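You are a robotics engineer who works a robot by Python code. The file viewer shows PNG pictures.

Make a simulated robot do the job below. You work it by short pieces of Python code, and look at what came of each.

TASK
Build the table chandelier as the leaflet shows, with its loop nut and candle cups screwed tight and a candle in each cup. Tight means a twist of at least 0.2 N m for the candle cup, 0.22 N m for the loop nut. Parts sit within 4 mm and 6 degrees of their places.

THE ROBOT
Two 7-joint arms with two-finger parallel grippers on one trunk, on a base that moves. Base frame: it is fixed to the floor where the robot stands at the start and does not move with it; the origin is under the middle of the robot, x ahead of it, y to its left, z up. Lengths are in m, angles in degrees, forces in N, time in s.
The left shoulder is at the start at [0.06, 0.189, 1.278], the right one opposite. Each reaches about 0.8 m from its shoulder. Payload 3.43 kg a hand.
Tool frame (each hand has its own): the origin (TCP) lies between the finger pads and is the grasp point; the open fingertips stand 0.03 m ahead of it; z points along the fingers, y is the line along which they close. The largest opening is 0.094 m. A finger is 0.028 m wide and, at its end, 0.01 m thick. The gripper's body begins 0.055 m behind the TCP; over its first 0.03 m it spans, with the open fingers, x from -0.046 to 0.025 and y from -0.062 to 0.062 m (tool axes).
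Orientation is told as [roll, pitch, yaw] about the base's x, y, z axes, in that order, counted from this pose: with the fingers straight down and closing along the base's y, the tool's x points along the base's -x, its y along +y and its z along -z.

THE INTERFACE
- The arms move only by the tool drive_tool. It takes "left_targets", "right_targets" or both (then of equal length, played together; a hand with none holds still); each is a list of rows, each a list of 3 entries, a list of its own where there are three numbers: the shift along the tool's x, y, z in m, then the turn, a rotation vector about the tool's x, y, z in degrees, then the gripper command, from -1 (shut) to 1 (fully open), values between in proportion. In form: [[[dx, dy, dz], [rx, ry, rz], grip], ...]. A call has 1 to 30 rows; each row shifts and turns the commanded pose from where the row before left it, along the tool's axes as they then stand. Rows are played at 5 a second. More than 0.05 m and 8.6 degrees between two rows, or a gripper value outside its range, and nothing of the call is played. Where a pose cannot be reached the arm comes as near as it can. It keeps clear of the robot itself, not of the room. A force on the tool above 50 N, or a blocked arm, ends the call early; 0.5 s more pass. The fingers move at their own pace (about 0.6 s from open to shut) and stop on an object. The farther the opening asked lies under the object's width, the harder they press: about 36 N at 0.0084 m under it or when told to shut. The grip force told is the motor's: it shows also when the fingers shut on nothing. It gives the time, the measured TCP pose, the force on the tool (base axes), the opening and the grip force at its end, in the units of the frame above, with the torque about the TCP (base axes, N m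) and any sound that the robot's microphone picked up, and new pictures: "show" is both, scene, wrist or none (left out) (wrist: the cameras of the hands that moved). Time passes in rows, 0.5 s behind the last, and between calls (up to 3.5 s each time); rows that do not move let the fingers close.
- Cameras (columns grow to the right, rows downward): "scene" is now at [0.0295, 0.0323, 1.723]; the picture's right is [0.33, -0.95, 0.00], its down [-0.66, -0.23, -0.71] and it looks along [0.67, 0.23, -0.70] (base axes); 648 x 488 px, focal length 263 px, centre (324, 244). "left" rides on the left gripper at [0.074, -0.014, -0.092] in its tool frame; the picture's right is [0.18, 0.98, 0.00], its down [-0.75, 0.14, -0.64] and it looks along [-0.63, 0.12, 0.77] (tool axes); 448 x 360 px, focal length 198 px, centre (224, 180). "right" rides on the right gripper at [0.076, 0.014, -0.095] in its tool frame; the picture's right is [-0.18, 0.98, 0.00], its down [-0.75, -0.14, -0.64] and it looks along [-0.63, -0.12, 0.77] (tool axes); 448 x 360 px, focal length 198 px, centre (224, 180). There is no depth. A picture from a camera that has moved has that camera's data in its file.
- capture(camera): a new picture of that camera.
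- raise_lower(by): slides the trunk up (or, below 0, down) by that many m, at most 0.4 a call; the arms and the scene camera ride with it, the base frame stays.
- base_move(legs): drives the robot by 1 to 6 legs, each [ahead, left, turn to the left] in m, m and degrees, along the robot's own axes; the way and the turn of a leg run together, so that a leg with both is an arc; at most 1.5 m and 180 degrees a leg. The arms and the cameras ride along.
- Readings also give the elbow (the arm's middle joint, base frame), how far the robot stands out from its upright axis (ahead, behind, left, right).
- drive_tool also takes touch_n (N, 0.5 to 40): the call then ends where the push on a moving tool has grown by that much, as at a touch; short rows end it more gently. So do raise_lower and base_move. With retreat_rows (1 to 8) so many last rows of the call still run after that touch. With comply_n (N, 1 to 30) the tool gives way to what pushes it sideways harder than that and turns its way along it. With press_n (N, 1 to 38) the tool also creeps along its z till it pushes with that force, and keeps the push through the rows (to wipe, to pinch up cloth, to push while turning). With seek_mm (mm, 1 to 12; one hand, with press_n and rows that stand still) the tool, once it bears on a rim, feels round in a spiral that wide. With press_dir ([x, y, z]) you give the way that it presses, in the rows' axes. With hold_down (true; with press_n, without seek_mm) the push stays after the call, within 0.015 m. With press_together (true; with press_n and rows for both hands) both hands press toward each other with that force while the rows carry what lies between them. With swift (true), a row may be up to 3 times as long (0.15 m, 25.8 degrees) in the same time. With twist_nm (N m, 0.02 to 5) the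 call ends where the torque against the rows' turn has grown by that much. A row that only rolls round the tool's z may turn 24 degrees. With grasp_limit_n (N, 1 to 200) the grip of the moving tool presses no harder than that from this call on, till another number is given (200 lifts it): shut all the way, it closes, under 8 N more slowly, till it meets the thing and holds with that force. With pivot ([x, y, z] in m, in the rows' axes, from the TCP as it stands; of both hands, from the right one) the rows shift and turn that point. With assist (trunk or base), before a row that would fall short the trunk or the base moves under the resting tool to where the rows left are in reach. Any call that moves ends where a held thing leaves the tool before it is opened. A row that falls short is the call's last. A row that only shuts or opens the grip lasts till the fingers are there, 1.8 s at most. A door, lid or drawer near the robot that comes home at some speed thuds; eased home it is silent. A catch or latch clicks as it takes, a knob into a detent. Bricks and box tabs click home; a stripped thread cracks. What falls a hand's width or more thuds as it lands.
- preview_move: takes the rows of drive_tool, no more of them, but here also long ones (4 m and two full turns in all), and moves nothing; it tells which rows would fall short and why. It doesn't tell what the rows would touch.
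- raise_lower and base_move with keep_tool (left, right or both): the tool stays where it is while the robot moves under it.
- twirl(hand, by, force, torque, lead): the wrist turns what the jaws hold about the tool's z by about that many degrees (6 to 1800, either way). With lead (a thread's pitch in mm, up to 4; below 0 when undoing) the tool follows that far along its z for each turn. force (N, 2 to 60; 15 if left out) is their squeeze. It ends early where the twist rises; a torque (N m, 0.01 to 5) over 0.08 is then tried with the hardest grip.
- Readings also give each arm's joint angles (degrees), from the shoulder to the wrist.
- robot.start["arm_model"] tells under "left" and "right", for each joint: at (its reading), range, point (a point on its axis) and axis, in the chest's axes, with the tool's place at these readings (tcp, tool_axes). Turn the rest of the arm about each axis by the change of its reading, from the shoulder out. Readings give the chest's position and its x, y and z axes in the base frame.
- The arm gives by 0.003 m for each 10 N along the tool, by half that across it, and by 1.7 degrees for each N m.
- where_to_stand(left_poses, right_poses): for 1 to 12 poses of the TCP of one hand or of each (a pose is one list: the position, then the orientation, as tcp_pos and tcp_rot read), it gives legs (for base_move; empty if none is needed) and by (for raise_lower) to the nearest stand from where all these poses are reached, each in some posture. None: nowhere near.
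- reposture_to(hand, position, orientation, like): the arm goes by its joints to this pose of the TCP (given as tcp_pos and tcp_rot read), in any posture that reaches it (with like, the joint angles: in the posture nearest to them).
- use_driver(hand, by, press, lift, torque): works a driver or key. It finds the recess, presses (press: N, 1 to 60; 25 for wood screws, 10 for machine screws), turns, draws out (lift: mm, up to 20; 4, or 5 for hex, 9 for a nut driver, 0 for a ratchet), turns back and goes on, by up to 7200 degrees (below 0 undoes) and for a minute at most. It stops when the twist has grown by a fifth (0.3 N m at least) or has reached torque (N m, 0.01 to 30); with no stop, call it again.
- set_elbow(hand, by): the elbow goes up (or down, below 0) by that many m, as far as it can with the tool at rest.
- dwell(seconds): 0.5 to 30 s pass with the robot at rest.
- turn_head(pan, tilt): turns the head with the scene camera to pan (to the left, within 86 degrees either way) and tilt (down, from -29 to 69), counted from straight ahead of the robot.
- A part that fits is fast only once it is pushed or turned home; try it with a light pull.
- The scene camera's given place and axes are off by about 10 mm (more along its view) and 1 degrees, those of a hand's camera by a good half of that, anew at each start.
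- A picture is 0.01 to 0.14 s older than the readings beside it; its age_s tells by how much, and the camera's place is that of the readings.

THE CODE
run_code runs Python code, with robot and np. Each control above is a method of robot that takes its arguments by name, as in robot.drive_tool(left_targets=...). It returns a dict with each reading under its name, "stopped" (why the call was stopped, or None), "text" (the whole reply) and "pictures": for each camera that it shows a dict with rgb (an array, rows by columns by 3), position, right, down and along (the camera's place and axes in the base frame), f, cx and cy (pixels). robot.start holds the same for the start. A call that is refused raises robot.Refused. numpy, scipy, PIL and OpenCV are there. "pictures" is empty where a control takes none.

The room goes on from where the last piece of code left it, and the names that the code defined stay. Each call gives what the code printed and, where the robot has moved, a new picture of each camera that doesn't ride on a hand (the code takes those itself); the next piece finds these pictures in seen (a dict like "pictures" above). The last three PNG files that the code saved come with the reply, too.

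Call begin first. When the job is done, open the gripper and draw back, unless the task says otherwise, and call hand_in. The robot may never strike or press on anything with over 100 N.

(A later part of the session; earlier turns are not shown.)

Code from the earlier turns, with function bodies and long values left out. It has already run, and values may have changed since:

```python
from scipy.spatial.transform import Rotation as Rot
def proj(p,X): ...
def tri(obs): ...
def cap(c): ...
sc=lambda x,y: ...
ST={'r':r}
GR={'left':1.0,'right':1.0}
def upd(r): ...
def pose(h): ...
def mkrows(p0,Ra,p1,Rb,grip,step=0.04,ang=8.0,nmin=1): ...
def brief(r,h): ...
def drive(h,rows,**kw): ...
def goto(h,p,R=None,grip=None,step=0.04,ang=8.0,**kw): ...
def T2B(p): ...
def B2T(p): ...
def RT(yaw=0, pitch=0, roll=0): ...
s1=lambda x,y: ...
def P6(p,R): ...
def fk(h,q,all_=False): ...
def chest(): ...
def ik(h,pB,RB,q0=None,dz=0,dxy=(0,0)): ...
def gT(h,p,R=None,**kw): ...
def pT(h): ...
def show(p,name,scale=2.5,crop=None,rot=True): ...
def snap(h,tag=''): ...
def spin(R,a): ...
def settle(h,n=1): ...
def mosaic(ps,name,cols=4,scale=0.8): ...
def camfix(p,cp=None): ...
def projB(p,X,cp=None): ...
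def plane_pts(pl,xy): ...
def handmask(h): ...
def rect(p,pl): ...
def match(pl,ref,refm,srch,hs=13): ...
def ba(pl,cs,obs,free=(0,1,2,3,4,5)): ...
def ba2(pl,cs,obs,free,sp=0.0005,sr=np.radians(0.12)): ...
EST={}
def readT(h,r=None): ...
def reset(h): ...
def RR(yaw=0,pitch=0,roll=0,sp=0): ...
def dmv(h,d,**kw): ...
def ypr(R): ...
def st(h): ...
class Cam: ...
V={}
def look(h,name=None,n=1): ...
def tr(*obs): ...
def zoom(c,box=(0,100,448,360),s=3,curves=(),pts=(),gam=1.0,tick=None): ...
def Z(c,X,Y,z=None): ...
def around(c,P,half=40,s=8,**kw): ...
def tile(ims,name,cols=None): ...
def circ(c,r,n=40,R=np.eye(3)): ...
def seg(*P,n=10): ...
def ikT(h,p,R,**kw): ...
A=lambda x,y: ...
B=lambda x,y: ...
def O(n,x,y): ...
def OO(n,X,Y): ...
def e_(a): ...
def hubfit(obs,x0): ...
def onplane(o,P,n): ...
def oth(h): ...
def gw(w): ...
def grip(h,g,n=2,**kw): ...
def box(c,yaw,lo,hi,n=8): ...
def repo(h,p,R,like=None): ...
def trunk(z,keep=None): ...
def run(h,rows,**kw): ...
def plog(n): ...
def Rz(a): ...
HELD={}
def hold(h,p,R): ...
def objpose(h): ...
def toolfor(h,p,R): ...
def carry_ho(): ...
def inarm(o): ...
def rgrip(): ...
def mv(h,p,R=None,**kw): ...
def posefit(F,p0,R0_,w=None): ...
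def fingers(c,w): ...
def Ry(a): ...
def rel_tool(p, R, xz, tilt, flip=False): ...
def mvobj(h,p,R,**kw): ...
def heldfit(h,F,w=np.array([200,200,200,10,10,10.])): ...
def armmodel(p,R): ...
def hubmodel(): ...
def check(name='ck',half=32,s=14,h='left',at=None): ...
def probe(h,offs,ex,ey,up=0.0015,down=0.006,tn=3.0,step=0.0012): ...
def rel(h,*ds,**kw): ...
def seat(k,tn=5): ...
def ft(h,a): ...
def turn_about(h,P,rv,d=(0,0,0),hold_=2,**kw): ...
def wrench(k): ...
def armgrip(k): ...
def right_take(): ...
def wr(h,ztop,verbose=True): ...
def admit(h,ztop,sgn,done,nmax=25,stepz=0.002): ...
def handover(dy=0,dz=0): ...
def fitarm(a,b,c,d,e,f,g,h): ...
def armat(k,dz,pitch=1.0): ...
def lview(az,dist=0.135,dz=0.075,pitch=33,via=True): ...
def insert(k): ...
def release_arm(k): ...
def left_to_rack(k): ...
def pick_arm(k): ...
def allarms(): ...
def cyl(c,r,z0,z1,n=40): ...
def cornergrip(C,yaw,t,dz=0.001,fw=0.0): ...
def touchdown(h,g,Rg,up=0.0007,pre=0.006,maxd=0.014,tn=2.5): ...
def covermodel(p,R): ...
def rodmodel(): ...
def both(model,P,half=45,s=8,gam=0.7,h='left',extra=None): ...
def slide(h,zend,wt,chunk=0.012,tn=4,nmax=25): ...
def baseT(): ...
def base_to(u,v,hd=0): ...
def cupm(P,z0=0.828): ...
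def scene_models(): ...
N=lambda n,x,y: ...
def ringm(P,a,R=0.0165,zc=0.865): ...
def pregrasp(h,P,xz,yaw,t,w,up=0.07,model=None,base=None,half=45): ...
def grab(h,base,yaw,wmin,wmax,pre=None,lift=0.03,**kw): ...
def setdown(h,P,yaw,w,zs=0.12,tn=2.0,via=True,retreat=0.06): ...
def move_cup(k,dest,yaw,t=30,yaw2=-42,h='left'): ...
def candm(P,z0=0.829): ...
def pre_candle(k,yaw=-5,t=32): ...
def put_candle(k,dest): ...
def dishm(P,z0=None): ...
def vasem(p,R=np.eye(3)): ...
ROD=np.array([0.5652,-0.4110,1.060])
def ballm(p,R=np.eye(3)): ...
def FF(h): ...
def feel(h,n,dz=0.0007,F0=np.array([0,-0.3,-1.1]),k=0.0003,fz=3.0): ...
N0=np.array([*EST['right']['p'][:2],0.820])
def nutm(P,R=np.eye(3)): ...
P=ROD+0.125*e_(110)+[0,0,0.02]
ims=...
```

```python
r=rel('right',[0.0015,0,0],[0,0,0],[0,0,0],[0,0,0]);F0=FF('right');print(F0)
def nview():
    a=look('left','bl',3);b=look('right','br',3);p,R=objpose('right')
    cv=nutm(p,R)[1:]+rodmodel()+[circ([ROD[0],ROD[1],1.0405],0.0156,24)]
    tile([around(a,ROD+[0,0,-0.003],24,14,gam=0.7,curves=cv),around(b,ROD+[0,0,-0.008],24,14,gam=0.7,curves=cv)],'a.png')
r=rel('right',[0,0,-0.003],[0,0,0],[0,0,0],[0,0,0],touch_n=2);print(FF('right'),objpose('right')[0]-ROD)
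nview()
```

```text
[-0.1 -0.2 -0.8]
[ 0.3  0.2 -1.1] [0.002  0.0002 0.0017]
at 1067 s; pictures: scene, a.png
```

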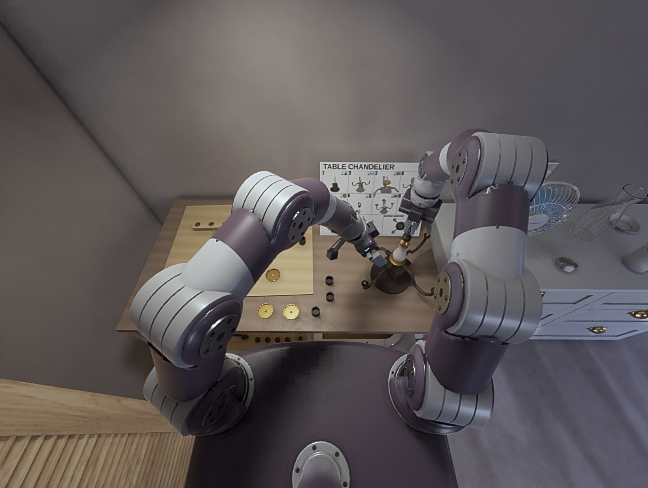

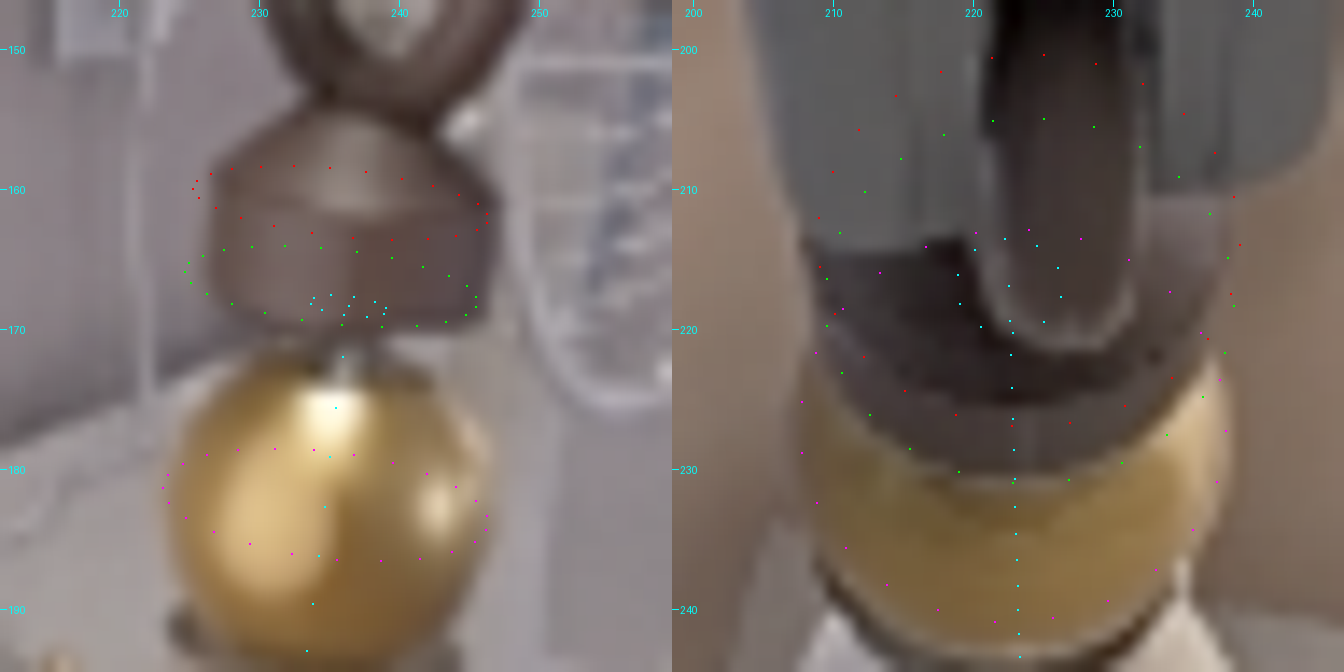

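```python
F0=np.array([0.1,0,-1.0])
for i in range(8):
    r=rel('right',[0,0,-0.0007],[0,0,0],[0,0,0],[0,0,0]);F=FF('right')-F0;print(F.round(1),((objpose('right')[0]-ROD)*1000).round(1),B2T(r['right_ft_torque']))
    if F[2]>2.5 or np.linalg.norm(F[:2])>2:break
nview()
```

```text
[ 0.1  0.  -0.2] [1.9 0.3 1. ] [ 0.0184 -0.0257  0.    ]
[-1.  -0.4  0.1] [2.1 0.1 0.2] [-0.0066  0.0419  0.    ]
[-0.9  0.2 -0.2] [ 2.  -0.1 -0.5] [-0.0008  0.05    0.02  ]
[-3.4 -0.6  1.7] [ 1.8 -0.2 -1.1] [-0.0022  0.014   0.02  ]
at 1071 s; pictures: scene, a.png
```

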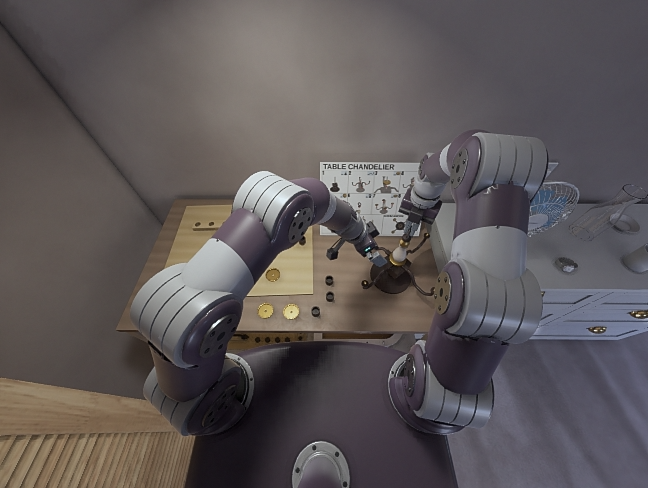

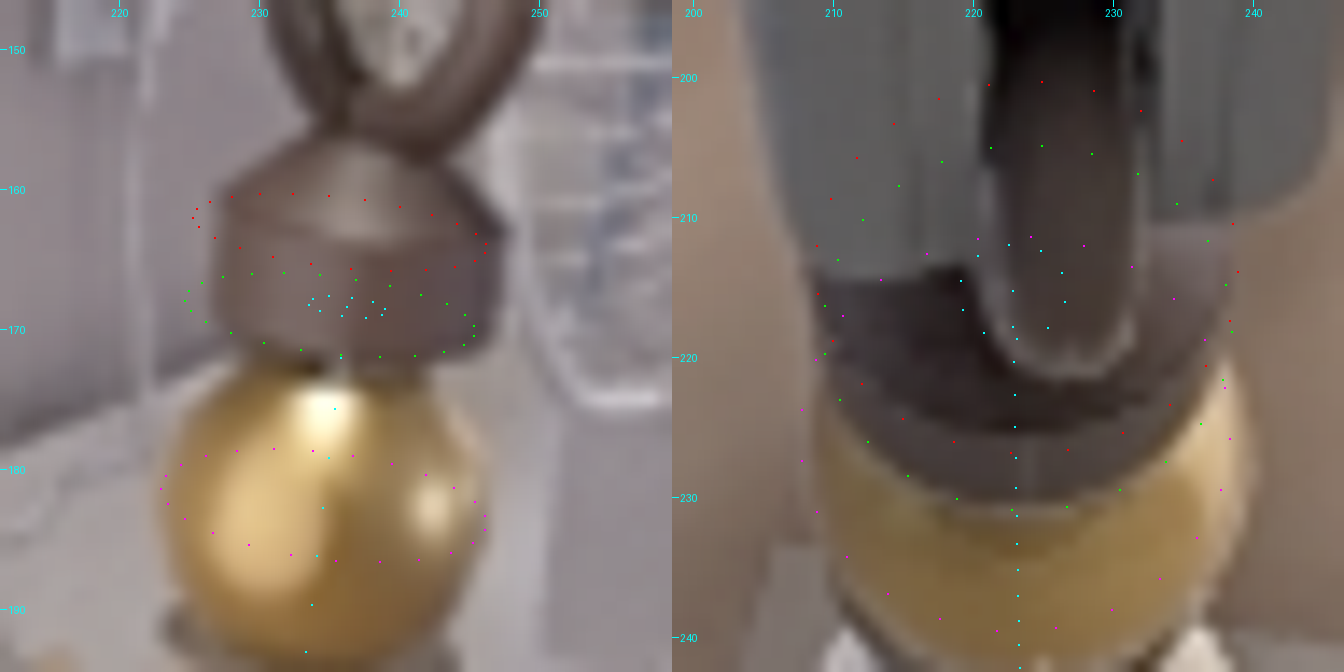

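```python
print(ST['r']['text'])
for i in range(2):
    r=rel('right',[0,0,0],[0,0,0],[0,0,0],[0,0,0]);print(FF('right')-F0,B2T(r['right_contact_force']),B2T(r['right_ft_torque']),((objpose('right')[0]-ROD)*1000).round(1))
nview()
```

```text
clock: 1070.5
left_tcp_pos: [0.5962, 0.0683, 1.0816]
left_tcp_rot: [-0.3, -31.9, -34.1]
left_contact_force: [0.6, -0.4, 0.5]
left_mean force: [-0.41, 0.36, -0.01]
left_ft_torque: [-0.02, 0.03, -0.03]
left_grip_width: 0.0942
left_finger_force: 0.1
left_joint angles: [-34.0, 24.7, 42.5, 75.7, 61.4, 21.0, -91.5]
left_elbow: [0.318, 0.1241, 1.4514]
right_tcp_pos: [0.7021, 0.0014, 1.1255]
right_tcp_rot: [0.1, 0.2, -173.9]
right_contact_force: [-2.4, -3.3, 0.7]
right_mean force: [-2.33, -2.45, 0.68]
right_ft_torque: [-0.01, 0.01, 0.02]
right_grip_width: 0.0072
right_finger_force: 35.7
right_joint angles: [9.8, 27.7, 20.9, 86.2, -0.4, 45.0, -159.6]
right_elbow: [0.5049, -0.0907, 1.498]
right joints allow a turn about the tool's z of: [330.0, -10.0]
trunk travel left (down, up): [-0.85, 0.14]
robot x, y, heading: [0.1512, -0.0727, 36.0]
stands out: [0.573, 0.261, 0.279, 0.34]
chest position: [0.1516, -0.0727, 1.2765]
chest axes: [[0.809, 0.5879, -0.001], [-0.5879, 0.809, 0.0011], [0.0014, -0.0003, 1.0]]
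head pan, tilt: [0.1, 55.1]
[-4.  -0.7  1.6] [-3.4844 -1.053   0.3   ] [-0.0243  0.0176 -0.01  ] [ 1.6 -0.4 -1. ]
[-3.9 -0.9  2. ] [-4.3522 -0.5461  1.3   ] [ 0.0324 -0.0235  0.01  ] [ 1.4 -0.5 -0.9]
at 1072 s; pictures: scene, a.png
```

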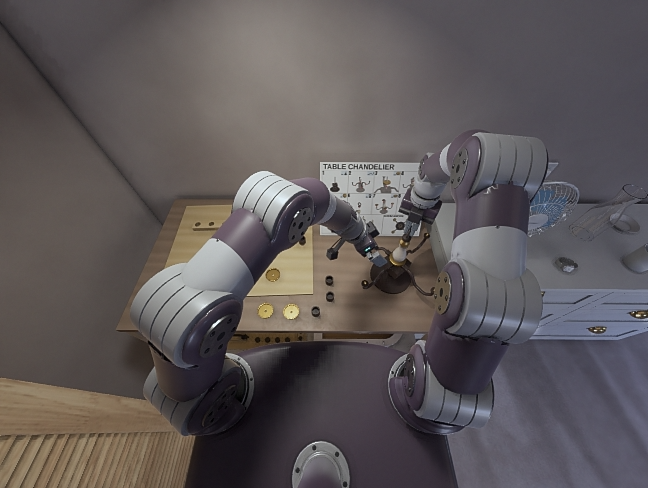

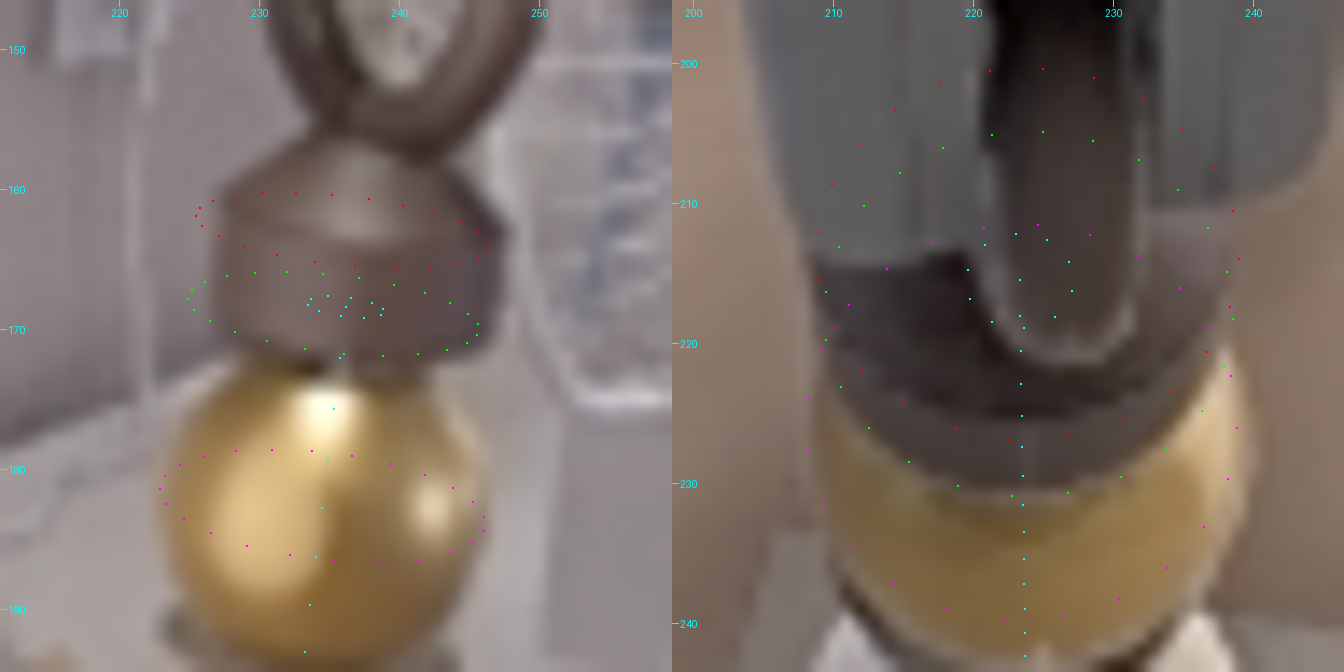

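```python
for i in range(4):
    F=FF('right')-F0
    if np.linalg.norm(F[:2])<0.8:break
    d=np.r_[np.clip(F[:2]*0.00018,-0.0006,0.0006),0]
    r=rel('right',d,[0,0,0],[0,0,0],[0,0,0]);print((d*1000).round(1),FF('right')-F0,B2T(r['right_ft_torque']),((objpose('right')[0]-ROD)*1000).round(1))
nview()
```

```text
[-0.6 -0.2  0. ] [-3.6 -2.5  1.1] [0.0073 0.0441 0.01  ] [ 0.8 -0.7 -0.8]
[-0.6 -0.5  0. ] [-1.4 -0.3 -1.3] [-0.0008  0.05   -0.02  ] [ 0.3 -1.1 -0.8]
[-0.3 -0.1  0. ] [-1.3  0.3 -1.8] [-0.0125  0.0338 -0.01  ] [ 0.2 -1.1 -0.7]
[-0.2  0.1  0. ] [-0.9 -0.   1.2] [0.0015 0.036  0.02  ] [ 0.1 -1.  -0.7]
at 1076 s; pictures: scene, a.png
```

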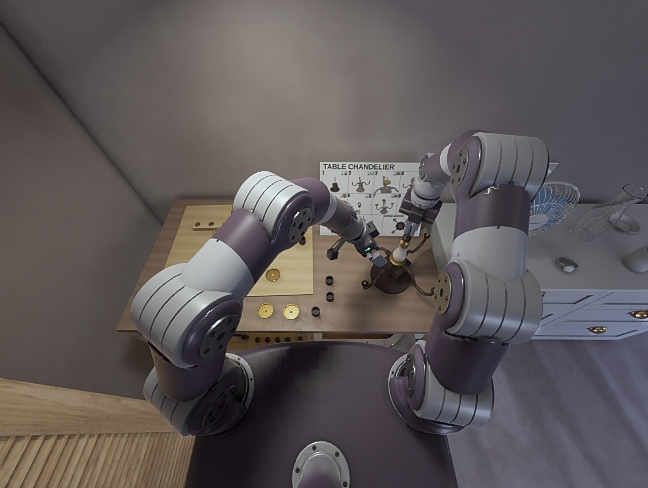

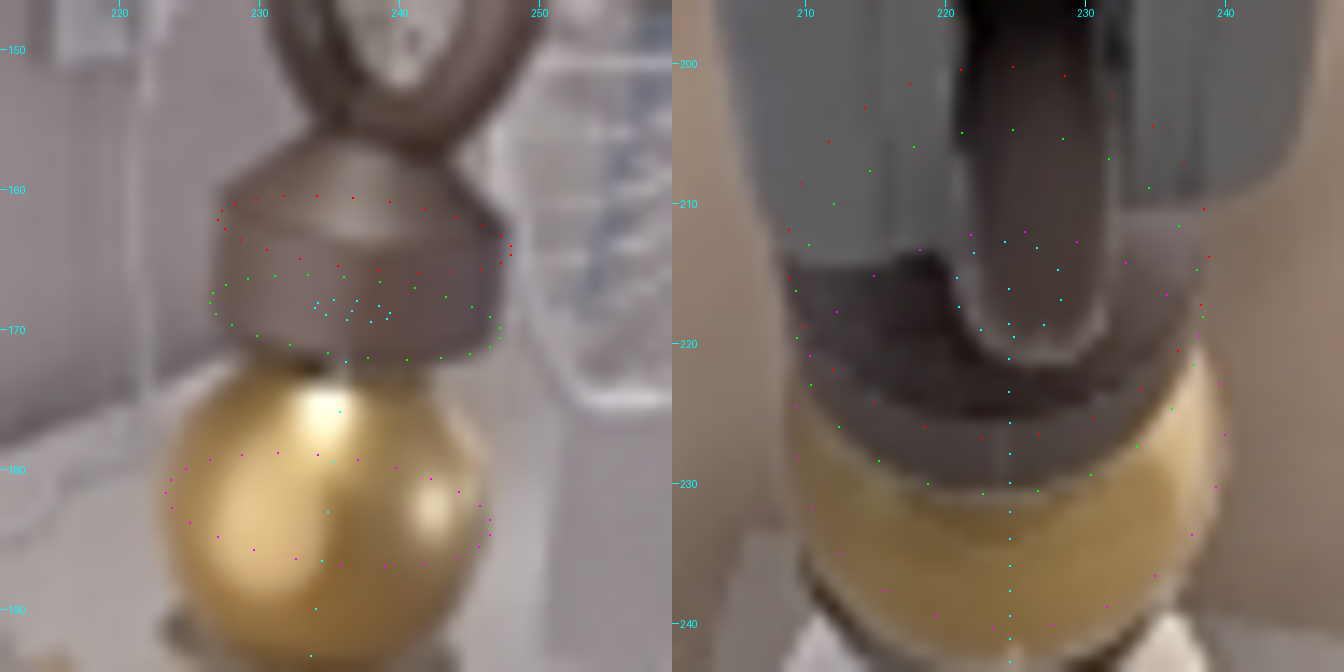

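```python
def arcrows(h,ang,step=12,off=None,lead=0.0):
    # clockwise (seen from behind the tool) about an axis through 'off' (tool xy)
    off=np.array([*(HELD[h][0][:2] if off is None else off),0.]);n=int(np.ceil(abs(ang)/step));a=ang/n
    d=off-Rz(a)@off+np.array([0,0,lead*a/360])
    return [[d.tolist(),[0,0,float(a)],GR[h]]]*n
def rep(h,r):
    print('yaw',ypr(EST[h]['R']),'p',(EST[h]['p']*1000).round(1),'F',FF(h),'T',B2T(r[h+'_ft_torque']).round(2),'w',r[h+'_grip_width'],'j7',r[h+'_joint angles'][6],r['stopped'] or '')
Z3=lambda h:[[[0,0,0],[0,0,0],GR[h]]]*3
r=run('right',arcrows('right',100,10)+Z3('right'),press_n=3,twist_nm=0.15);rep('right',r);print(r['text'])
nview()
```

```text
yaw [50.2 -0.2 -0.1] p [ 564.  -412.7 1124.7] F [2.2 0.2 2.1] T [-0.06 -0.04  0.  ] w 0.0072 j7 -59.8 
clock: 1078.7
left_tcp_pos: [0.5967, 0.0692, 1.0818]
left_tcp_rot: [-0.3, -31.9, -34.1]
left_contact_force: [0.7, 0.0, 0.2]
left_mean force: [0.24, 0.38, 0.16]
left_ft_torque: [0.01, 0.02, 0.01]
left_grip_width: 0.0942
left_finger_force: 0.1
left_joint angles: [-34.1, 24.6, 42.5, 75.8, 61.5, 20.9, -91.5]
left_elbow: [0.3134, 0.1223, 1.454]
right_tcp_pos: [0.7001, -0.0011, 1.1246]
right_tcp_rot: [-0.1, 0.2, 86.2]
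right_contact_force: [0.6, 0.5, 0.9]
right_mean force: [1.65, 1.46, 2.12]
right_ft_torque: [-0.02, -0.07, 0.0]
right_grip_width: 0.0072
right_finger_force: 35.8
right_joint angles: [10.0, 26.8, 21.7, 86.7, -0.5, 44.6, -59.8]
right_elbow: [0.5024, -0.0965, 1.5016]
right joints allow a turn about the tool's z of: [230.0, -110.0]
trunk travel left (down, up): [-0.85, 0.14]
robot x, y, heading: [0.1513, -0.0726, 36.0]
stands out: [0.538, 0.261, 0.279, 0.338]
chest position: [0.1536, -0.0711, 1.2763]
chest axes: [[0.8089, 0.5879, -0.002], [-0.5879, 0.8089, 0.0008], [0.0021, 0.0005, 1.0]]
head pan, tilt: [0.1, 55.1]
at 1079 s; pictures: scene, a.png
```

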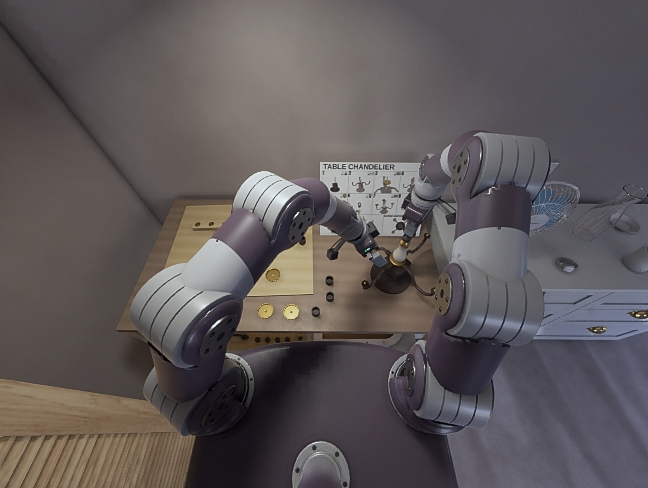

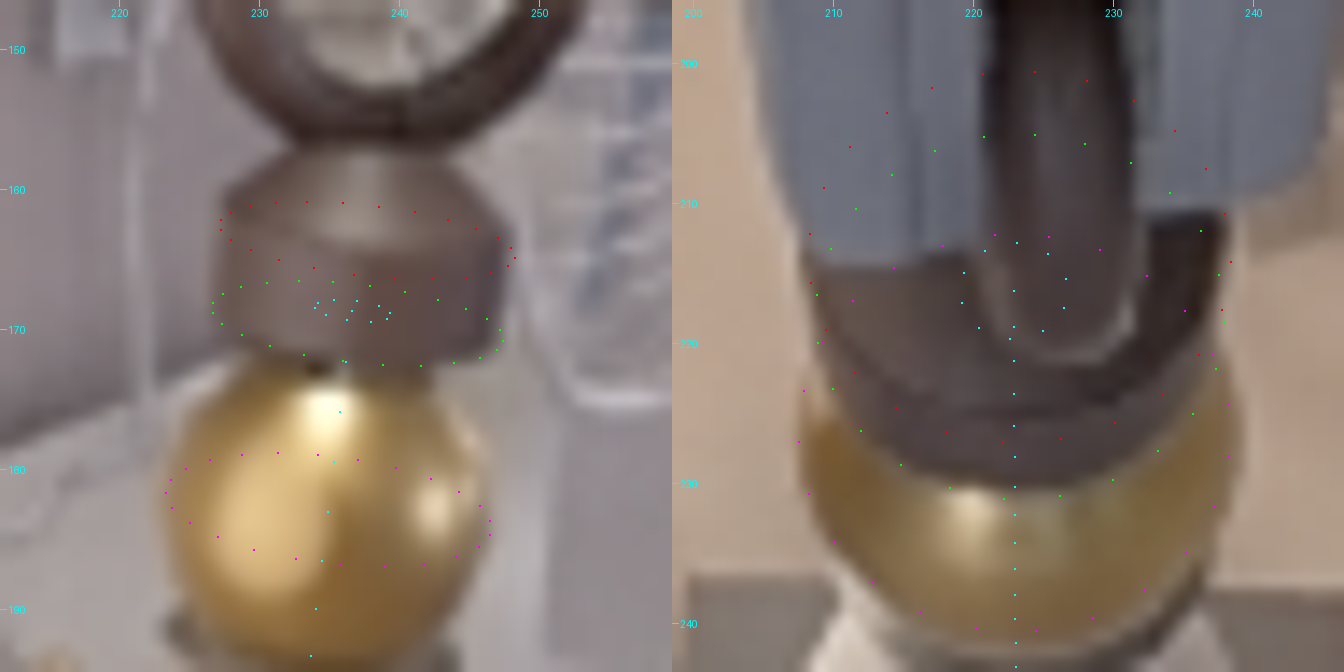

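```python
def ease(h,F0,thr=1.0,k=0.00025,n=2):
    for i in range(n):
        F=FF(h)-F0
        if np.linalg.norm(F[:2])<thr:break
        d=np.r_[np.clip(F[:2]*k,-0.0008,0.0008),0]
        r=rel(h,d,[0,0,0],[0,0,0],[0,0,0]);print('  ease',(d*1000).round(1),FF(h)-F0)
ease('right',F0)
for a in (70,70,70):
    r=run('right',arcrows('right',a,10)+Z3('right'),press_n=3,twist_nm=0.15);rep('right',r);print(((objpose('right')[0]-ROD)*1000).round(1))
    if r['stopped']:break
    ease('right',F0)
nview()
```

```text
ease [0.5 0.  0. ] [-0.2  0.   1.3]
yaw [-19.8  -0.1  -0.2] p [ 564.4 -411.1 1124.5] F [0.3 0.1 1.8] T [-0.01  0.21 -0.01] w 0.0072 j7 10.2 
[ 0.4 -0.8 -1.4]
yaw [-89.8   0.1  -0.1] p [ 565.3 -409.3 1123.3] F [0.1 0.1 2.1] T [ 0.01  0.01 -0.04] w 0.0072 j7 80.2 
[ 0.   0.1 -2.6]
yaw [-160.2    0.2    0.2] p [ 566.6 -409.9 1124.6] F [-0.2 -0.4  2.1] T [ 0.14 -0.04 -0.02] w 0.0072 j7 150.7 
[-0.1  0.3 -1.3]
at 1086 s; pictures: scene, a.png
```

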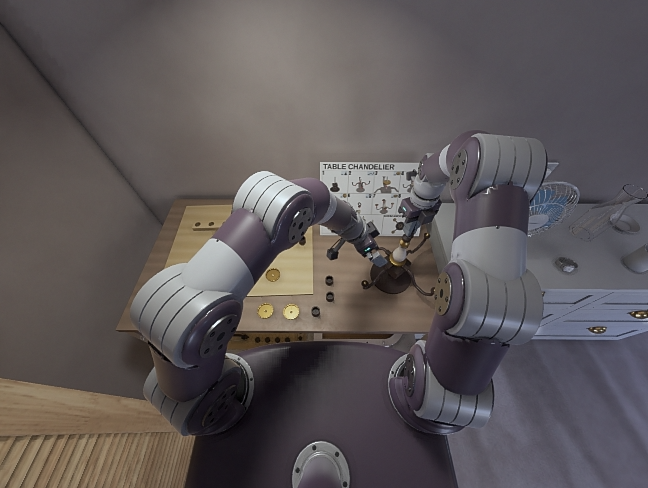

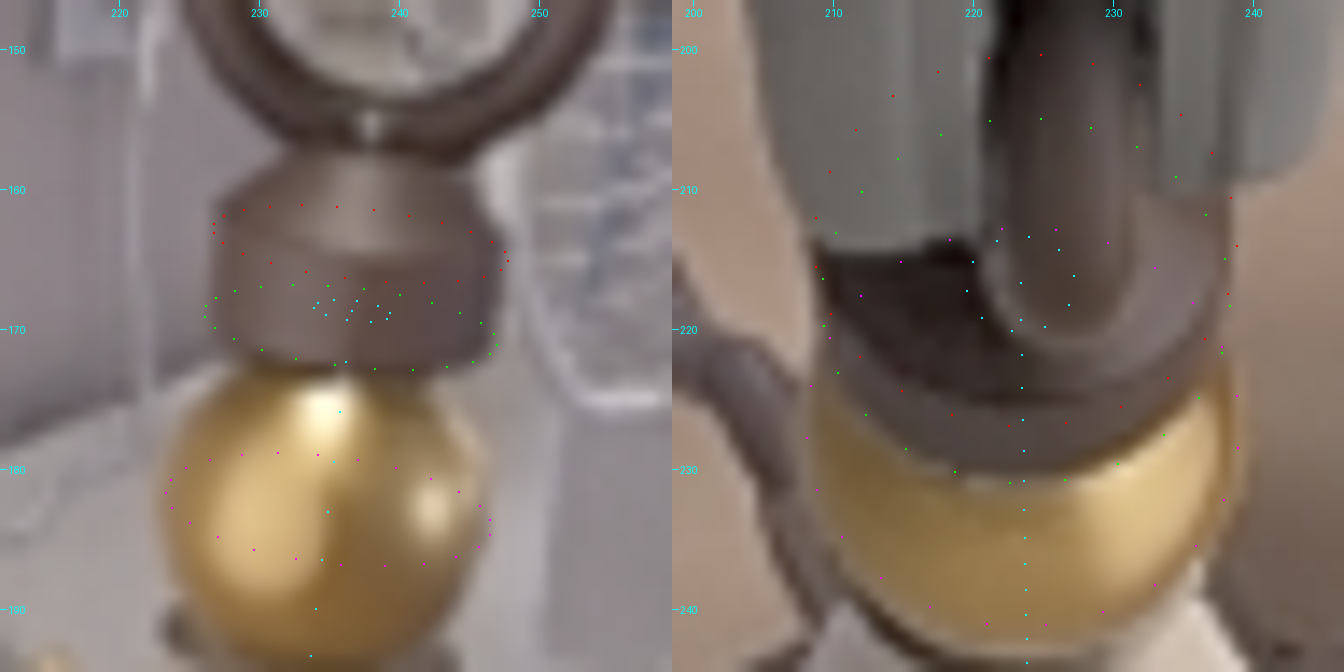

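```python
AX=np.array([0.5653,-0.4112])
def stroke_nut(tw=0.12,ang=180):
    h='right'
    z=EST[h]['p'][2];y0=ypr(EST[h]['R'])[0]
    grip(h,gw(0.012),1);grip(h,gw(0.058),2)
    run(h,[[[0,0,0],[0,0,-18.],GR[h]]]*10)
    mv(h,[*AX,z+0.0003],RR(y0+180,0),grip=gw(0.016),hold=2);mv(h,[*AX,z+0.0003],RR(y0+180,0),hold=1)
    r=grip(h,-1,4);rep(h,r)
    HELD[h]=(np.array([0,0,0.0659]),HELD[h][1])
    ease(h,np.zeros(3))
    for a in (ang/2,ang/2):
        r=run(h,arcrows(h,a,10)+Z3(h),press_n=3,twist_nm=tw);rep(h,r)
        if r['stopped']:return r
        ease(h,np.zeros(3))
    return r
r=stroke_nut();nview()
```

```text
yaw [20.  -0.4 -0. ] p [ 565.9 -410.9 1124.8] F [-0.3 -0.   0.2] T [ 0.   -0.03  0.  ] w 0.0073 j7 -29.6 
yaw [-70.6  -0.3  -0.2] p [ 565.7 -412.4 1124.1] F [-0.6 -0.5  3.3] T [0.03 0.09 0.05] w 0.0073 j7 60.5 
yaw [-160.4   -0.     0. ] p [ 564.1 -411.  1124.4] F [-1.1 -0.6  2.8] T [-0.05 -0.    0.08] w 0.0073 j7 150.5 
  ease [-0.3 -0.2  0. ] [-0.9 -0.3  2.9]
at 1099 s; pictures: scene, a.png
```

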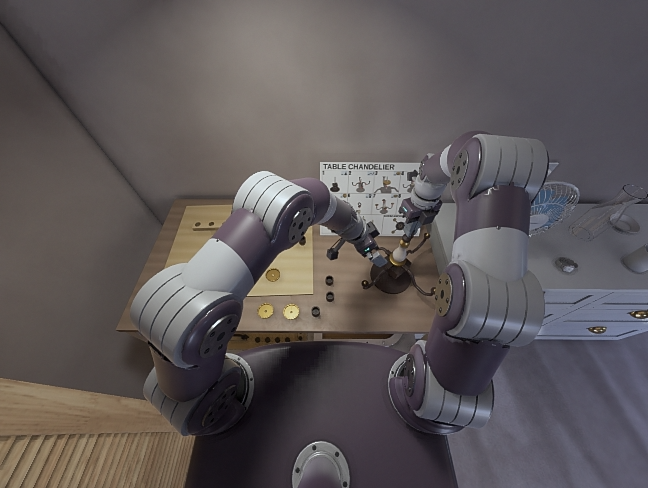

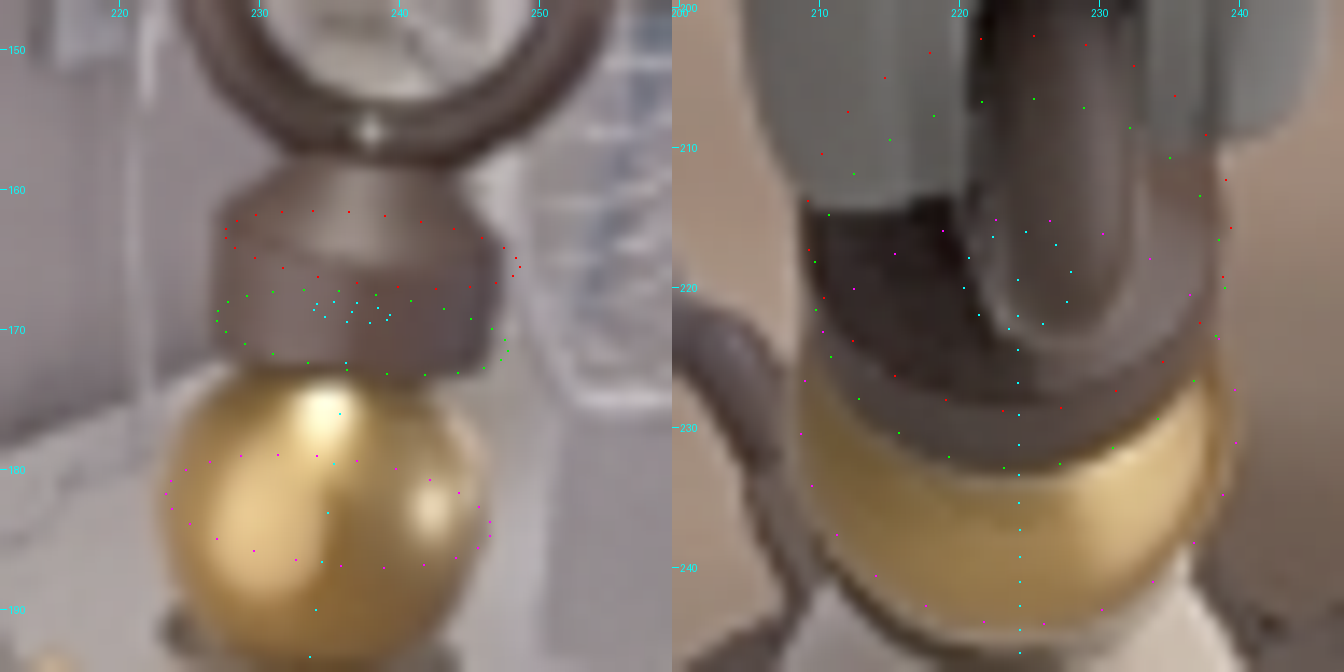

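```python
ref=look('left','ref',3)
for i in range(2):
    r=stroke_nut()
    if r['stopped']:break
nview()
a=V['bl']
cv=[]
for k in range(4):
    p,R=armat(k,0,0);cv.append(np.array([p+R@np.array([0.137,0,z]) for z in (0.0255,0.021,0.016)]))
zoom(a,(100,130,380,360),4,gam=0.7,curves=cv).save('b.png')
```

```text
yaw [19.1 -0.4  0.1] p [ 565.5 -411.2 1124.4] F [-0.2  0.3 -0.1] T [-0.03  0.01  0.04] w 0.0072 j7 -28.9 
yaw [-70.8  -0.4   0. ] p [ 565.6 -412.1 1123.7] F [-1.2 -0.4  3. ] T [0.02 0.01 0.03] w 0.0072 j7 60.5 
  ease [-0.3 -0.1  0. ] [-0.8  0.   4.9]
yaw [-160.9   -0.1   -0.2] p [ 565.2 -411.7 1123.9] F [-1.1  0.   3. ] T [ 0.   -0.03  0.03] w 0.0072 j7 150.6 
  ease [-0.3  0.   0. ] [-0.9  0.2  2.7]
yaw [19.  -0.1 -0.4] p [ 565.2 -411.6 1123.7] F [ 0.3 -1.5  0.2] T [-0.04 -0.03  0.04] w 0.0073 j7 -28.5 
  ease [ 0.1 -0.4  0. ] [ 0.6 -2.7  0.6]
  ease [ 0.2 -0.7  0. ] [-0.4 -0.6  0.5]
yaw [-70.9  -0.    0.1] p [ 564.7 -411.6 1124.1] F [1.5 2.2 2.7] T [ 0.   -0.06  0.05] w 0.0073 j7 60.9 
  ease [0.4 0.6 0. ] [0.3 0.9 2.9]
yaw [-161.1   -0.     0. ] p [ 566.1 -411.1 1123.3] F [ 2.7 -1.7  3.3] T [-0.02 -0.01  0.01] w 0.0073 j7 151.5 
  ease [ 0.7 -0.4  0. ] [ 0.6 -0.   3.4]
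at 1128 s; pictures: scene, a.png, b.png
```

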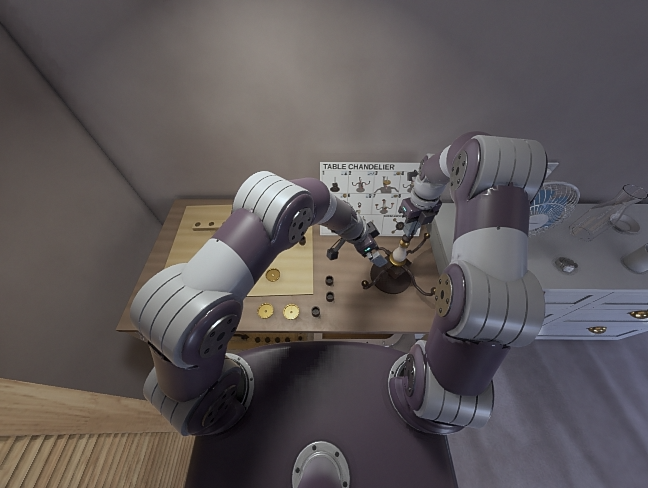

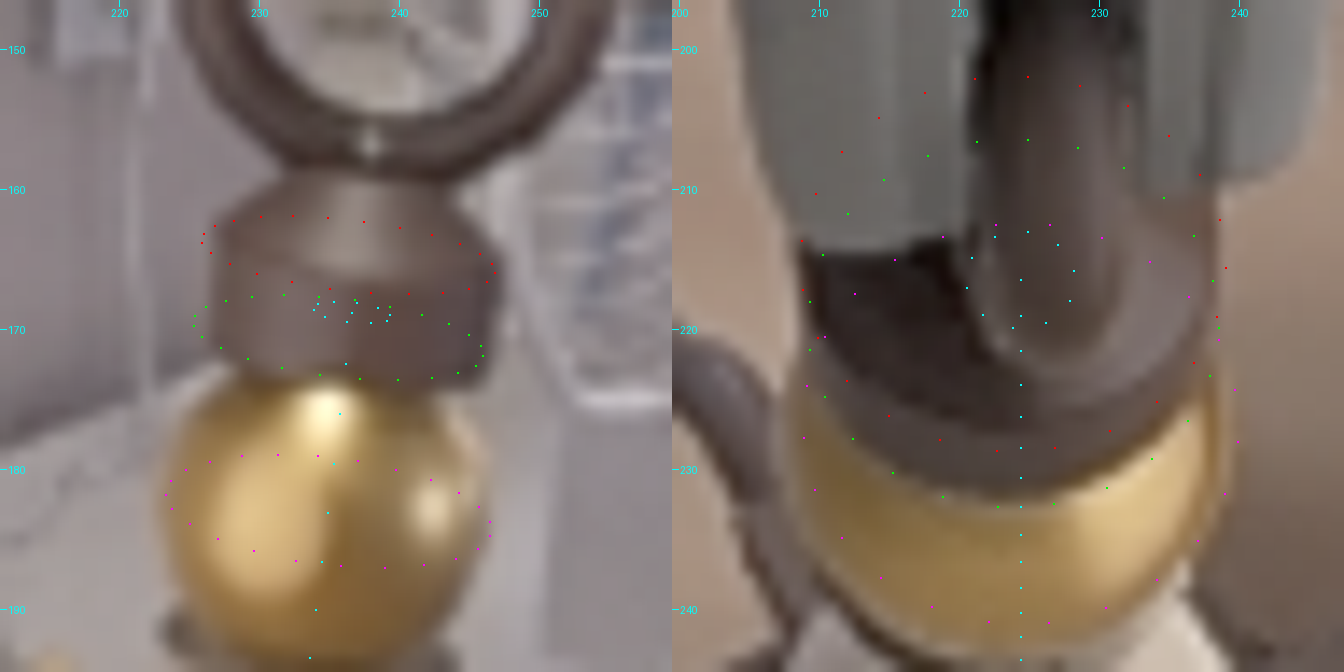

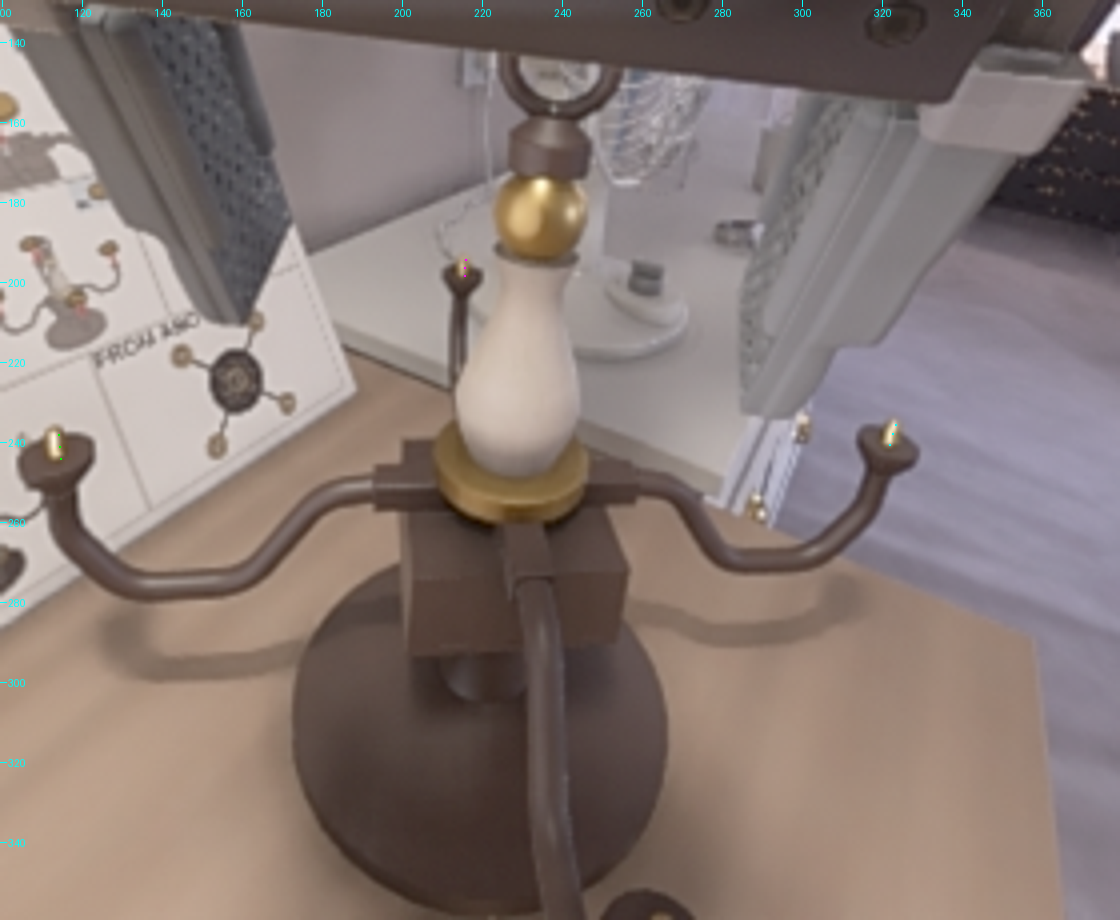

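```python
for i in range(3):
    rel('right',[0,0,-0.0000])
    r=stroke_nut()
    if r['stopped']:break
print(r['text'])
nview()
a=V['bl']
zoom(a,(100,130,380,360),4,gam=0.7,curves=cv).save('b.png')
```

```text
yaw [18.8 -0.  -0.2] p [ 565.1 -412.  1124.1] F [-0.2 -0.7  0.3] T [-0.04  0.01 -0.01] w 0.0073 j7 -28.5 
yaw [-71.7  -0.    0. ] p [ 565.5 -411.6 1124.2] F [2.5 0.1 2.6] T [-0.03  0.02 -0.01] w 0.0073 j7 61.7 
  ease [0.6 0.  0. ] [ 0.4 -0.3  3. ]
yaw [-161.6   -0.     0. ] p [ 565.3 -411.4 1123.6] F [-0.1 -0.6  3.1] T [-0.05 -0.05  0.01] w 0.0073 j7 151.7 
yaw [18.1  0.2  0.1] p [ 565.6 -411.2 1123.5] F [-0.2 -0.7  0.4] T [-0.02  0.    0.06] w 0.0073 j7 -28.0 
yaw [-71.7   0.1   0.1] p [ 565.4 -411.6 1123.2] F [-0.8 -3.   2.9] T [ 0.01 -0.04  0.05] w 0.0073 j7 62.1 
  ease [-0.2 -0.8  0. ] [ 1.3 -0.7  2.9]
  ease [ 0.3 -0.2  0. ] [0.1 0.  3.3]
yaw [-161.8   -0.1   -0.2] p [ 565.1 -411.3 1122.6] F [0.  1.9 2.6] T [0.   0.02 0.01] w 0.0073 j7 151.6 
  ease [0.  0.5 0. ] [-0.3  0.2  3. ]
yaw [18.4 -0.2  0. ] p [ 565.3 -411.2 1122.3] F [-0.5  0.9  0.1] T [0.07 0.03 0.  ] w 0.0075 j7 -28.1 
  ease [-0.1  0.2  0. ] [-0.9  0.9 -0.2]
  ease [-0.2  0.2  0. ] [1.5 0.4 0.3]
yaw [-72.   -0.1  -0. ] p [ 566.  -410.9 1122.2] F [ 2.6 -0.2  2.8] T [-0.03  0.02  0.  ] w 0.0075 j7 61.9 
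  ease [ 0.7 -0.   0. ] [0.3 0.1 4.8]
yaw [-161.7   -0.1    0.1] p [ 565.6 -411.5 1122. ] F [ 0.1 -0.2  2.6] T [-0.04  0.    0.03] w 0.0075 j7 151.7 
clock: 1170.6
left_tcp_pos: [0.5965, 0.0691, 1.082]
left_tcp_rot: [-0.3, -31.9, -34.1]
left_contact_force: [0.1, -0.3, -1.0]
left_mean force: [0.27, -0.1, 0.12]
left_ft_torque: [-0.04, 0.01, 0.0]
left_grip_width: 0.0942
left_finger_force: 0.0
left_joint angles: [-34.1, 24.7, 42.5, 75.8, 61.4, 20.9, -91.4]
left_elbow: [0.3128, 0.1247, 1.4508]
right_tcp_pos: [0.7, -0.0, 1.1217]
right_tcp_rot: [0.1, 0.1, -125.7]
right_contact_force: [-0.4, -0.8, 2.4]
right_mean force: [0.17, -0.11, 2.59]
right_ft_torque: [-0.03, -0.02, 0.03]
right_grip_width: 0.0075
right_finger_force: 35.7
right_joint angles: [9.9, 25.5, 25.6, 83.6, 0.1, 45.1, 151.7]
right_elbow: [0.5051, -0.096, 1.4947]
right joints allow a turn about the tool's z of: [20.0, -320.0]
trunk travel left (down, up): [-0.85, 0.14]
robot x, y, heading: [0.1513, -0.0726, 36.0]
stands out: [0.588, 0.261, 0.279, 0.318]
chest position: [0.1534, -0.0718, 1.2788]
chest axes: [[0.8089, 0.5879, -0.0015], [-0.5879, 0.8089, 0.0008], [0.0017, 0.0002, 1.0]]
head pan, tilt: [0.1, 55.1]
at 1171 s; pictures: scene, a.png, b.png
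```

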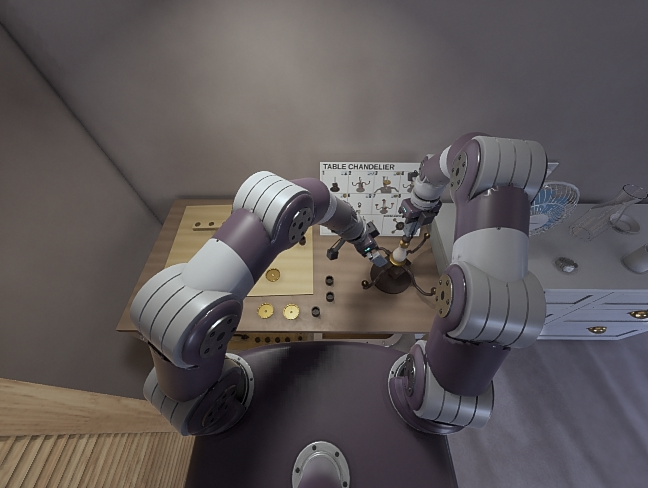

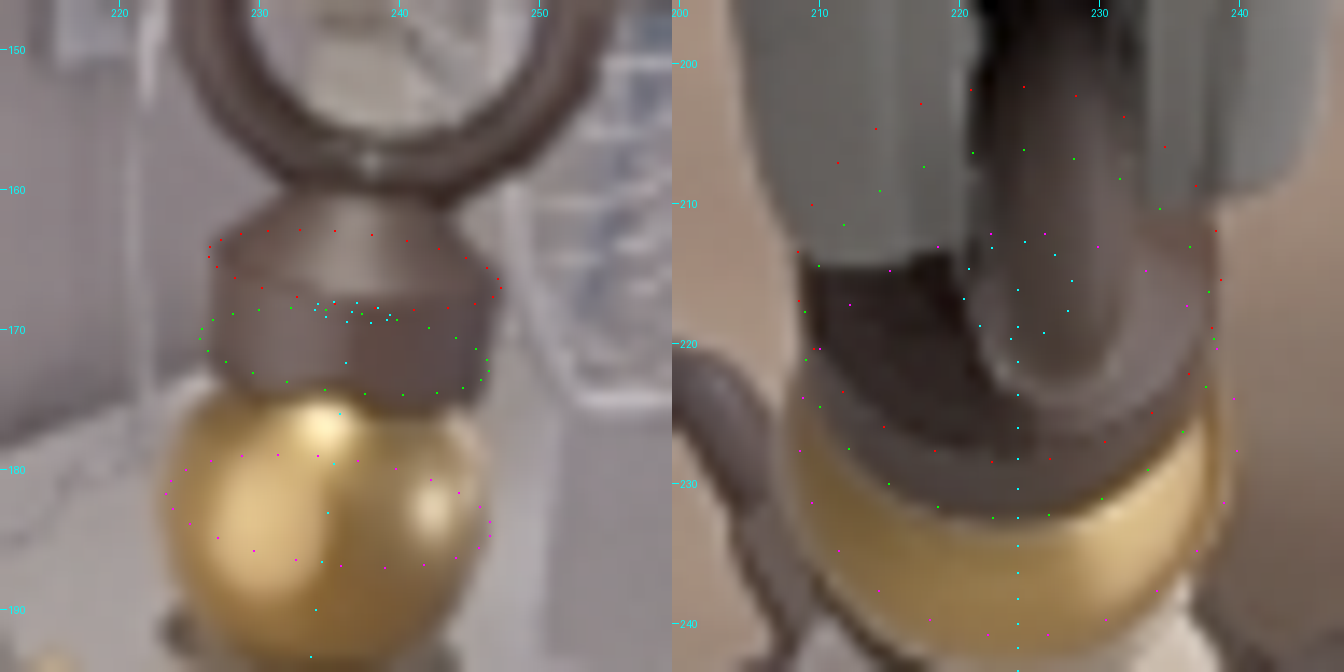

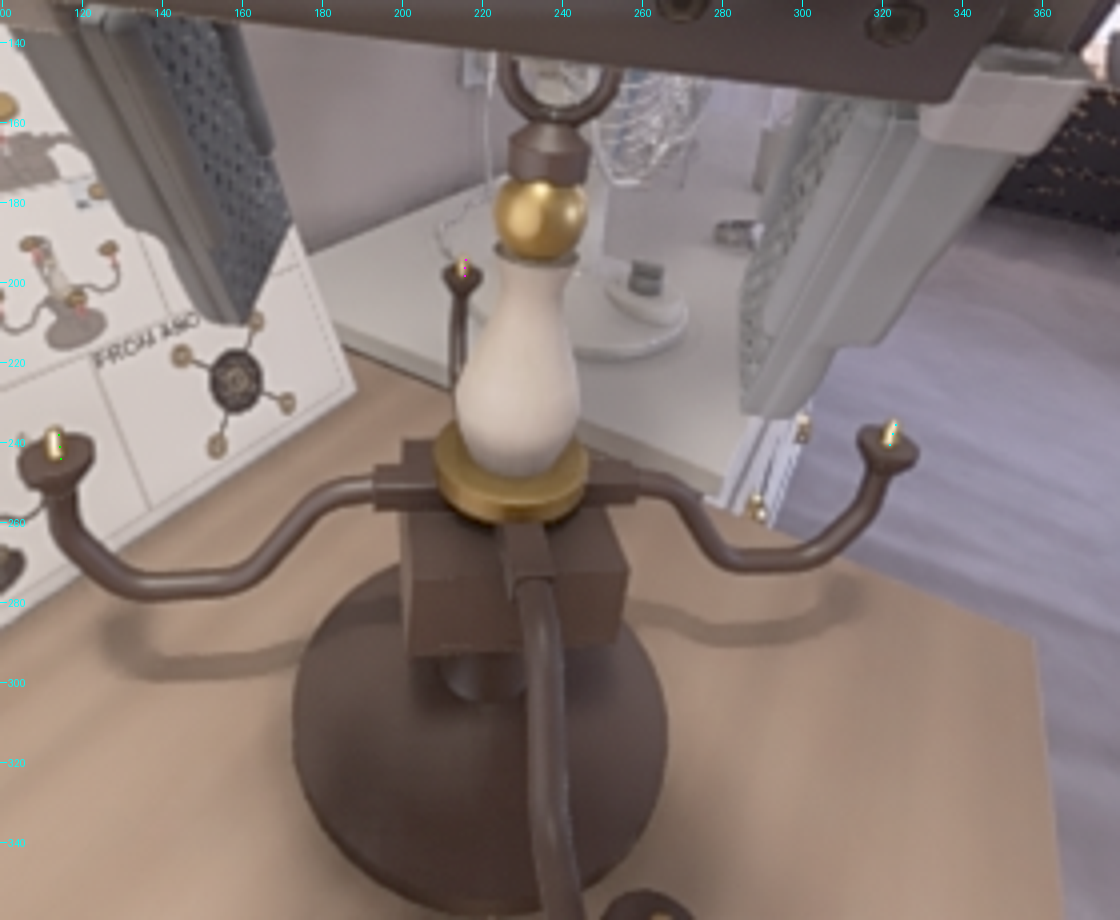

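```python
def stroke_nut(tw=0.12,ang=180,step=5):
    h='right'
    z=EST[h]['p'][2];y0=ypr(EST[h]['R'])[0]
    grip(h,gw(0.012),1);grip(h,gw(0.058),2)
    run(h,[[[0,0,0],[0,0,-18.],GR[h]]]*10)
    mv(h,[*AX,z+0.0000],RR(y0+180,0),grip=gw(0.016),hold=2);mv(h,[*AX,z+0.0000],RR(y0+180,0),hold=1)
    r=grip(h,-1,4);rep(h,r)
    ease(h,np.zeros(3),thr=1.3,n=1)
    for a in (ang/2,ang/2):
        r=run(h,arcrows(h,a,step)+Z3(h),press_n=3,twist_nm=tw);rep(h,r)
        if r['stopped']:return r
        ease(h,np.zeros(3),thr=1.3,n=1)
    return r
for i in range(2):
    r=stroke_nut()
    if r['stopped']:break
nview()
a=V['bl']
zoom(a,(100,130,380,360),4,gam=0.7,curves=cv).save('b.png')
```

```text
yaw [18.3 -0.  -0.1] p [ 565.6 -411.3 1122.7] F [-0.4 -0.   0.3] T [ 0.01 -0.06  0.01] w 0.0072 j7 -27.9 
yaw [-71.6  -0.1  -0.1] p [ 566.2 -411.4 1123.1] F [-0.8 -2.9  3.3] T [-0.04  0.    0.03] w 0.0072 j7 61.8 
  ease [-0.2 -0.7  0. ] [-0.7 -0.4  3. ]
yaw [-162.    -0.    -0.1] p [ 564.2 -412.6 1122.3] F [-0.4 -0.4  3.2] T [-0.02 -0.03  0.08] w 0.0072 j7 151.8 
yaw [18.  -0.3  0.3] p [ 565.  -411.4 1122.4] F [-0.2  0.2  0.2] T [-0.06  0.02 -0.01] w 0.0074 j7 -28.2 
yaw [ 7.3 -0.3  0.4] p [ 565.3 -411.8 1123.5] F [-0.3  0.7 -0.2] T [-0.02 -0.07 -0.09] w 0.0074 j7 -17.5 stopped in row 3 (right hand): the torque grew by the amount asked; the commanded pose is now the measured one
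at 1197 s; pictures: scene, a.png, b.png
```

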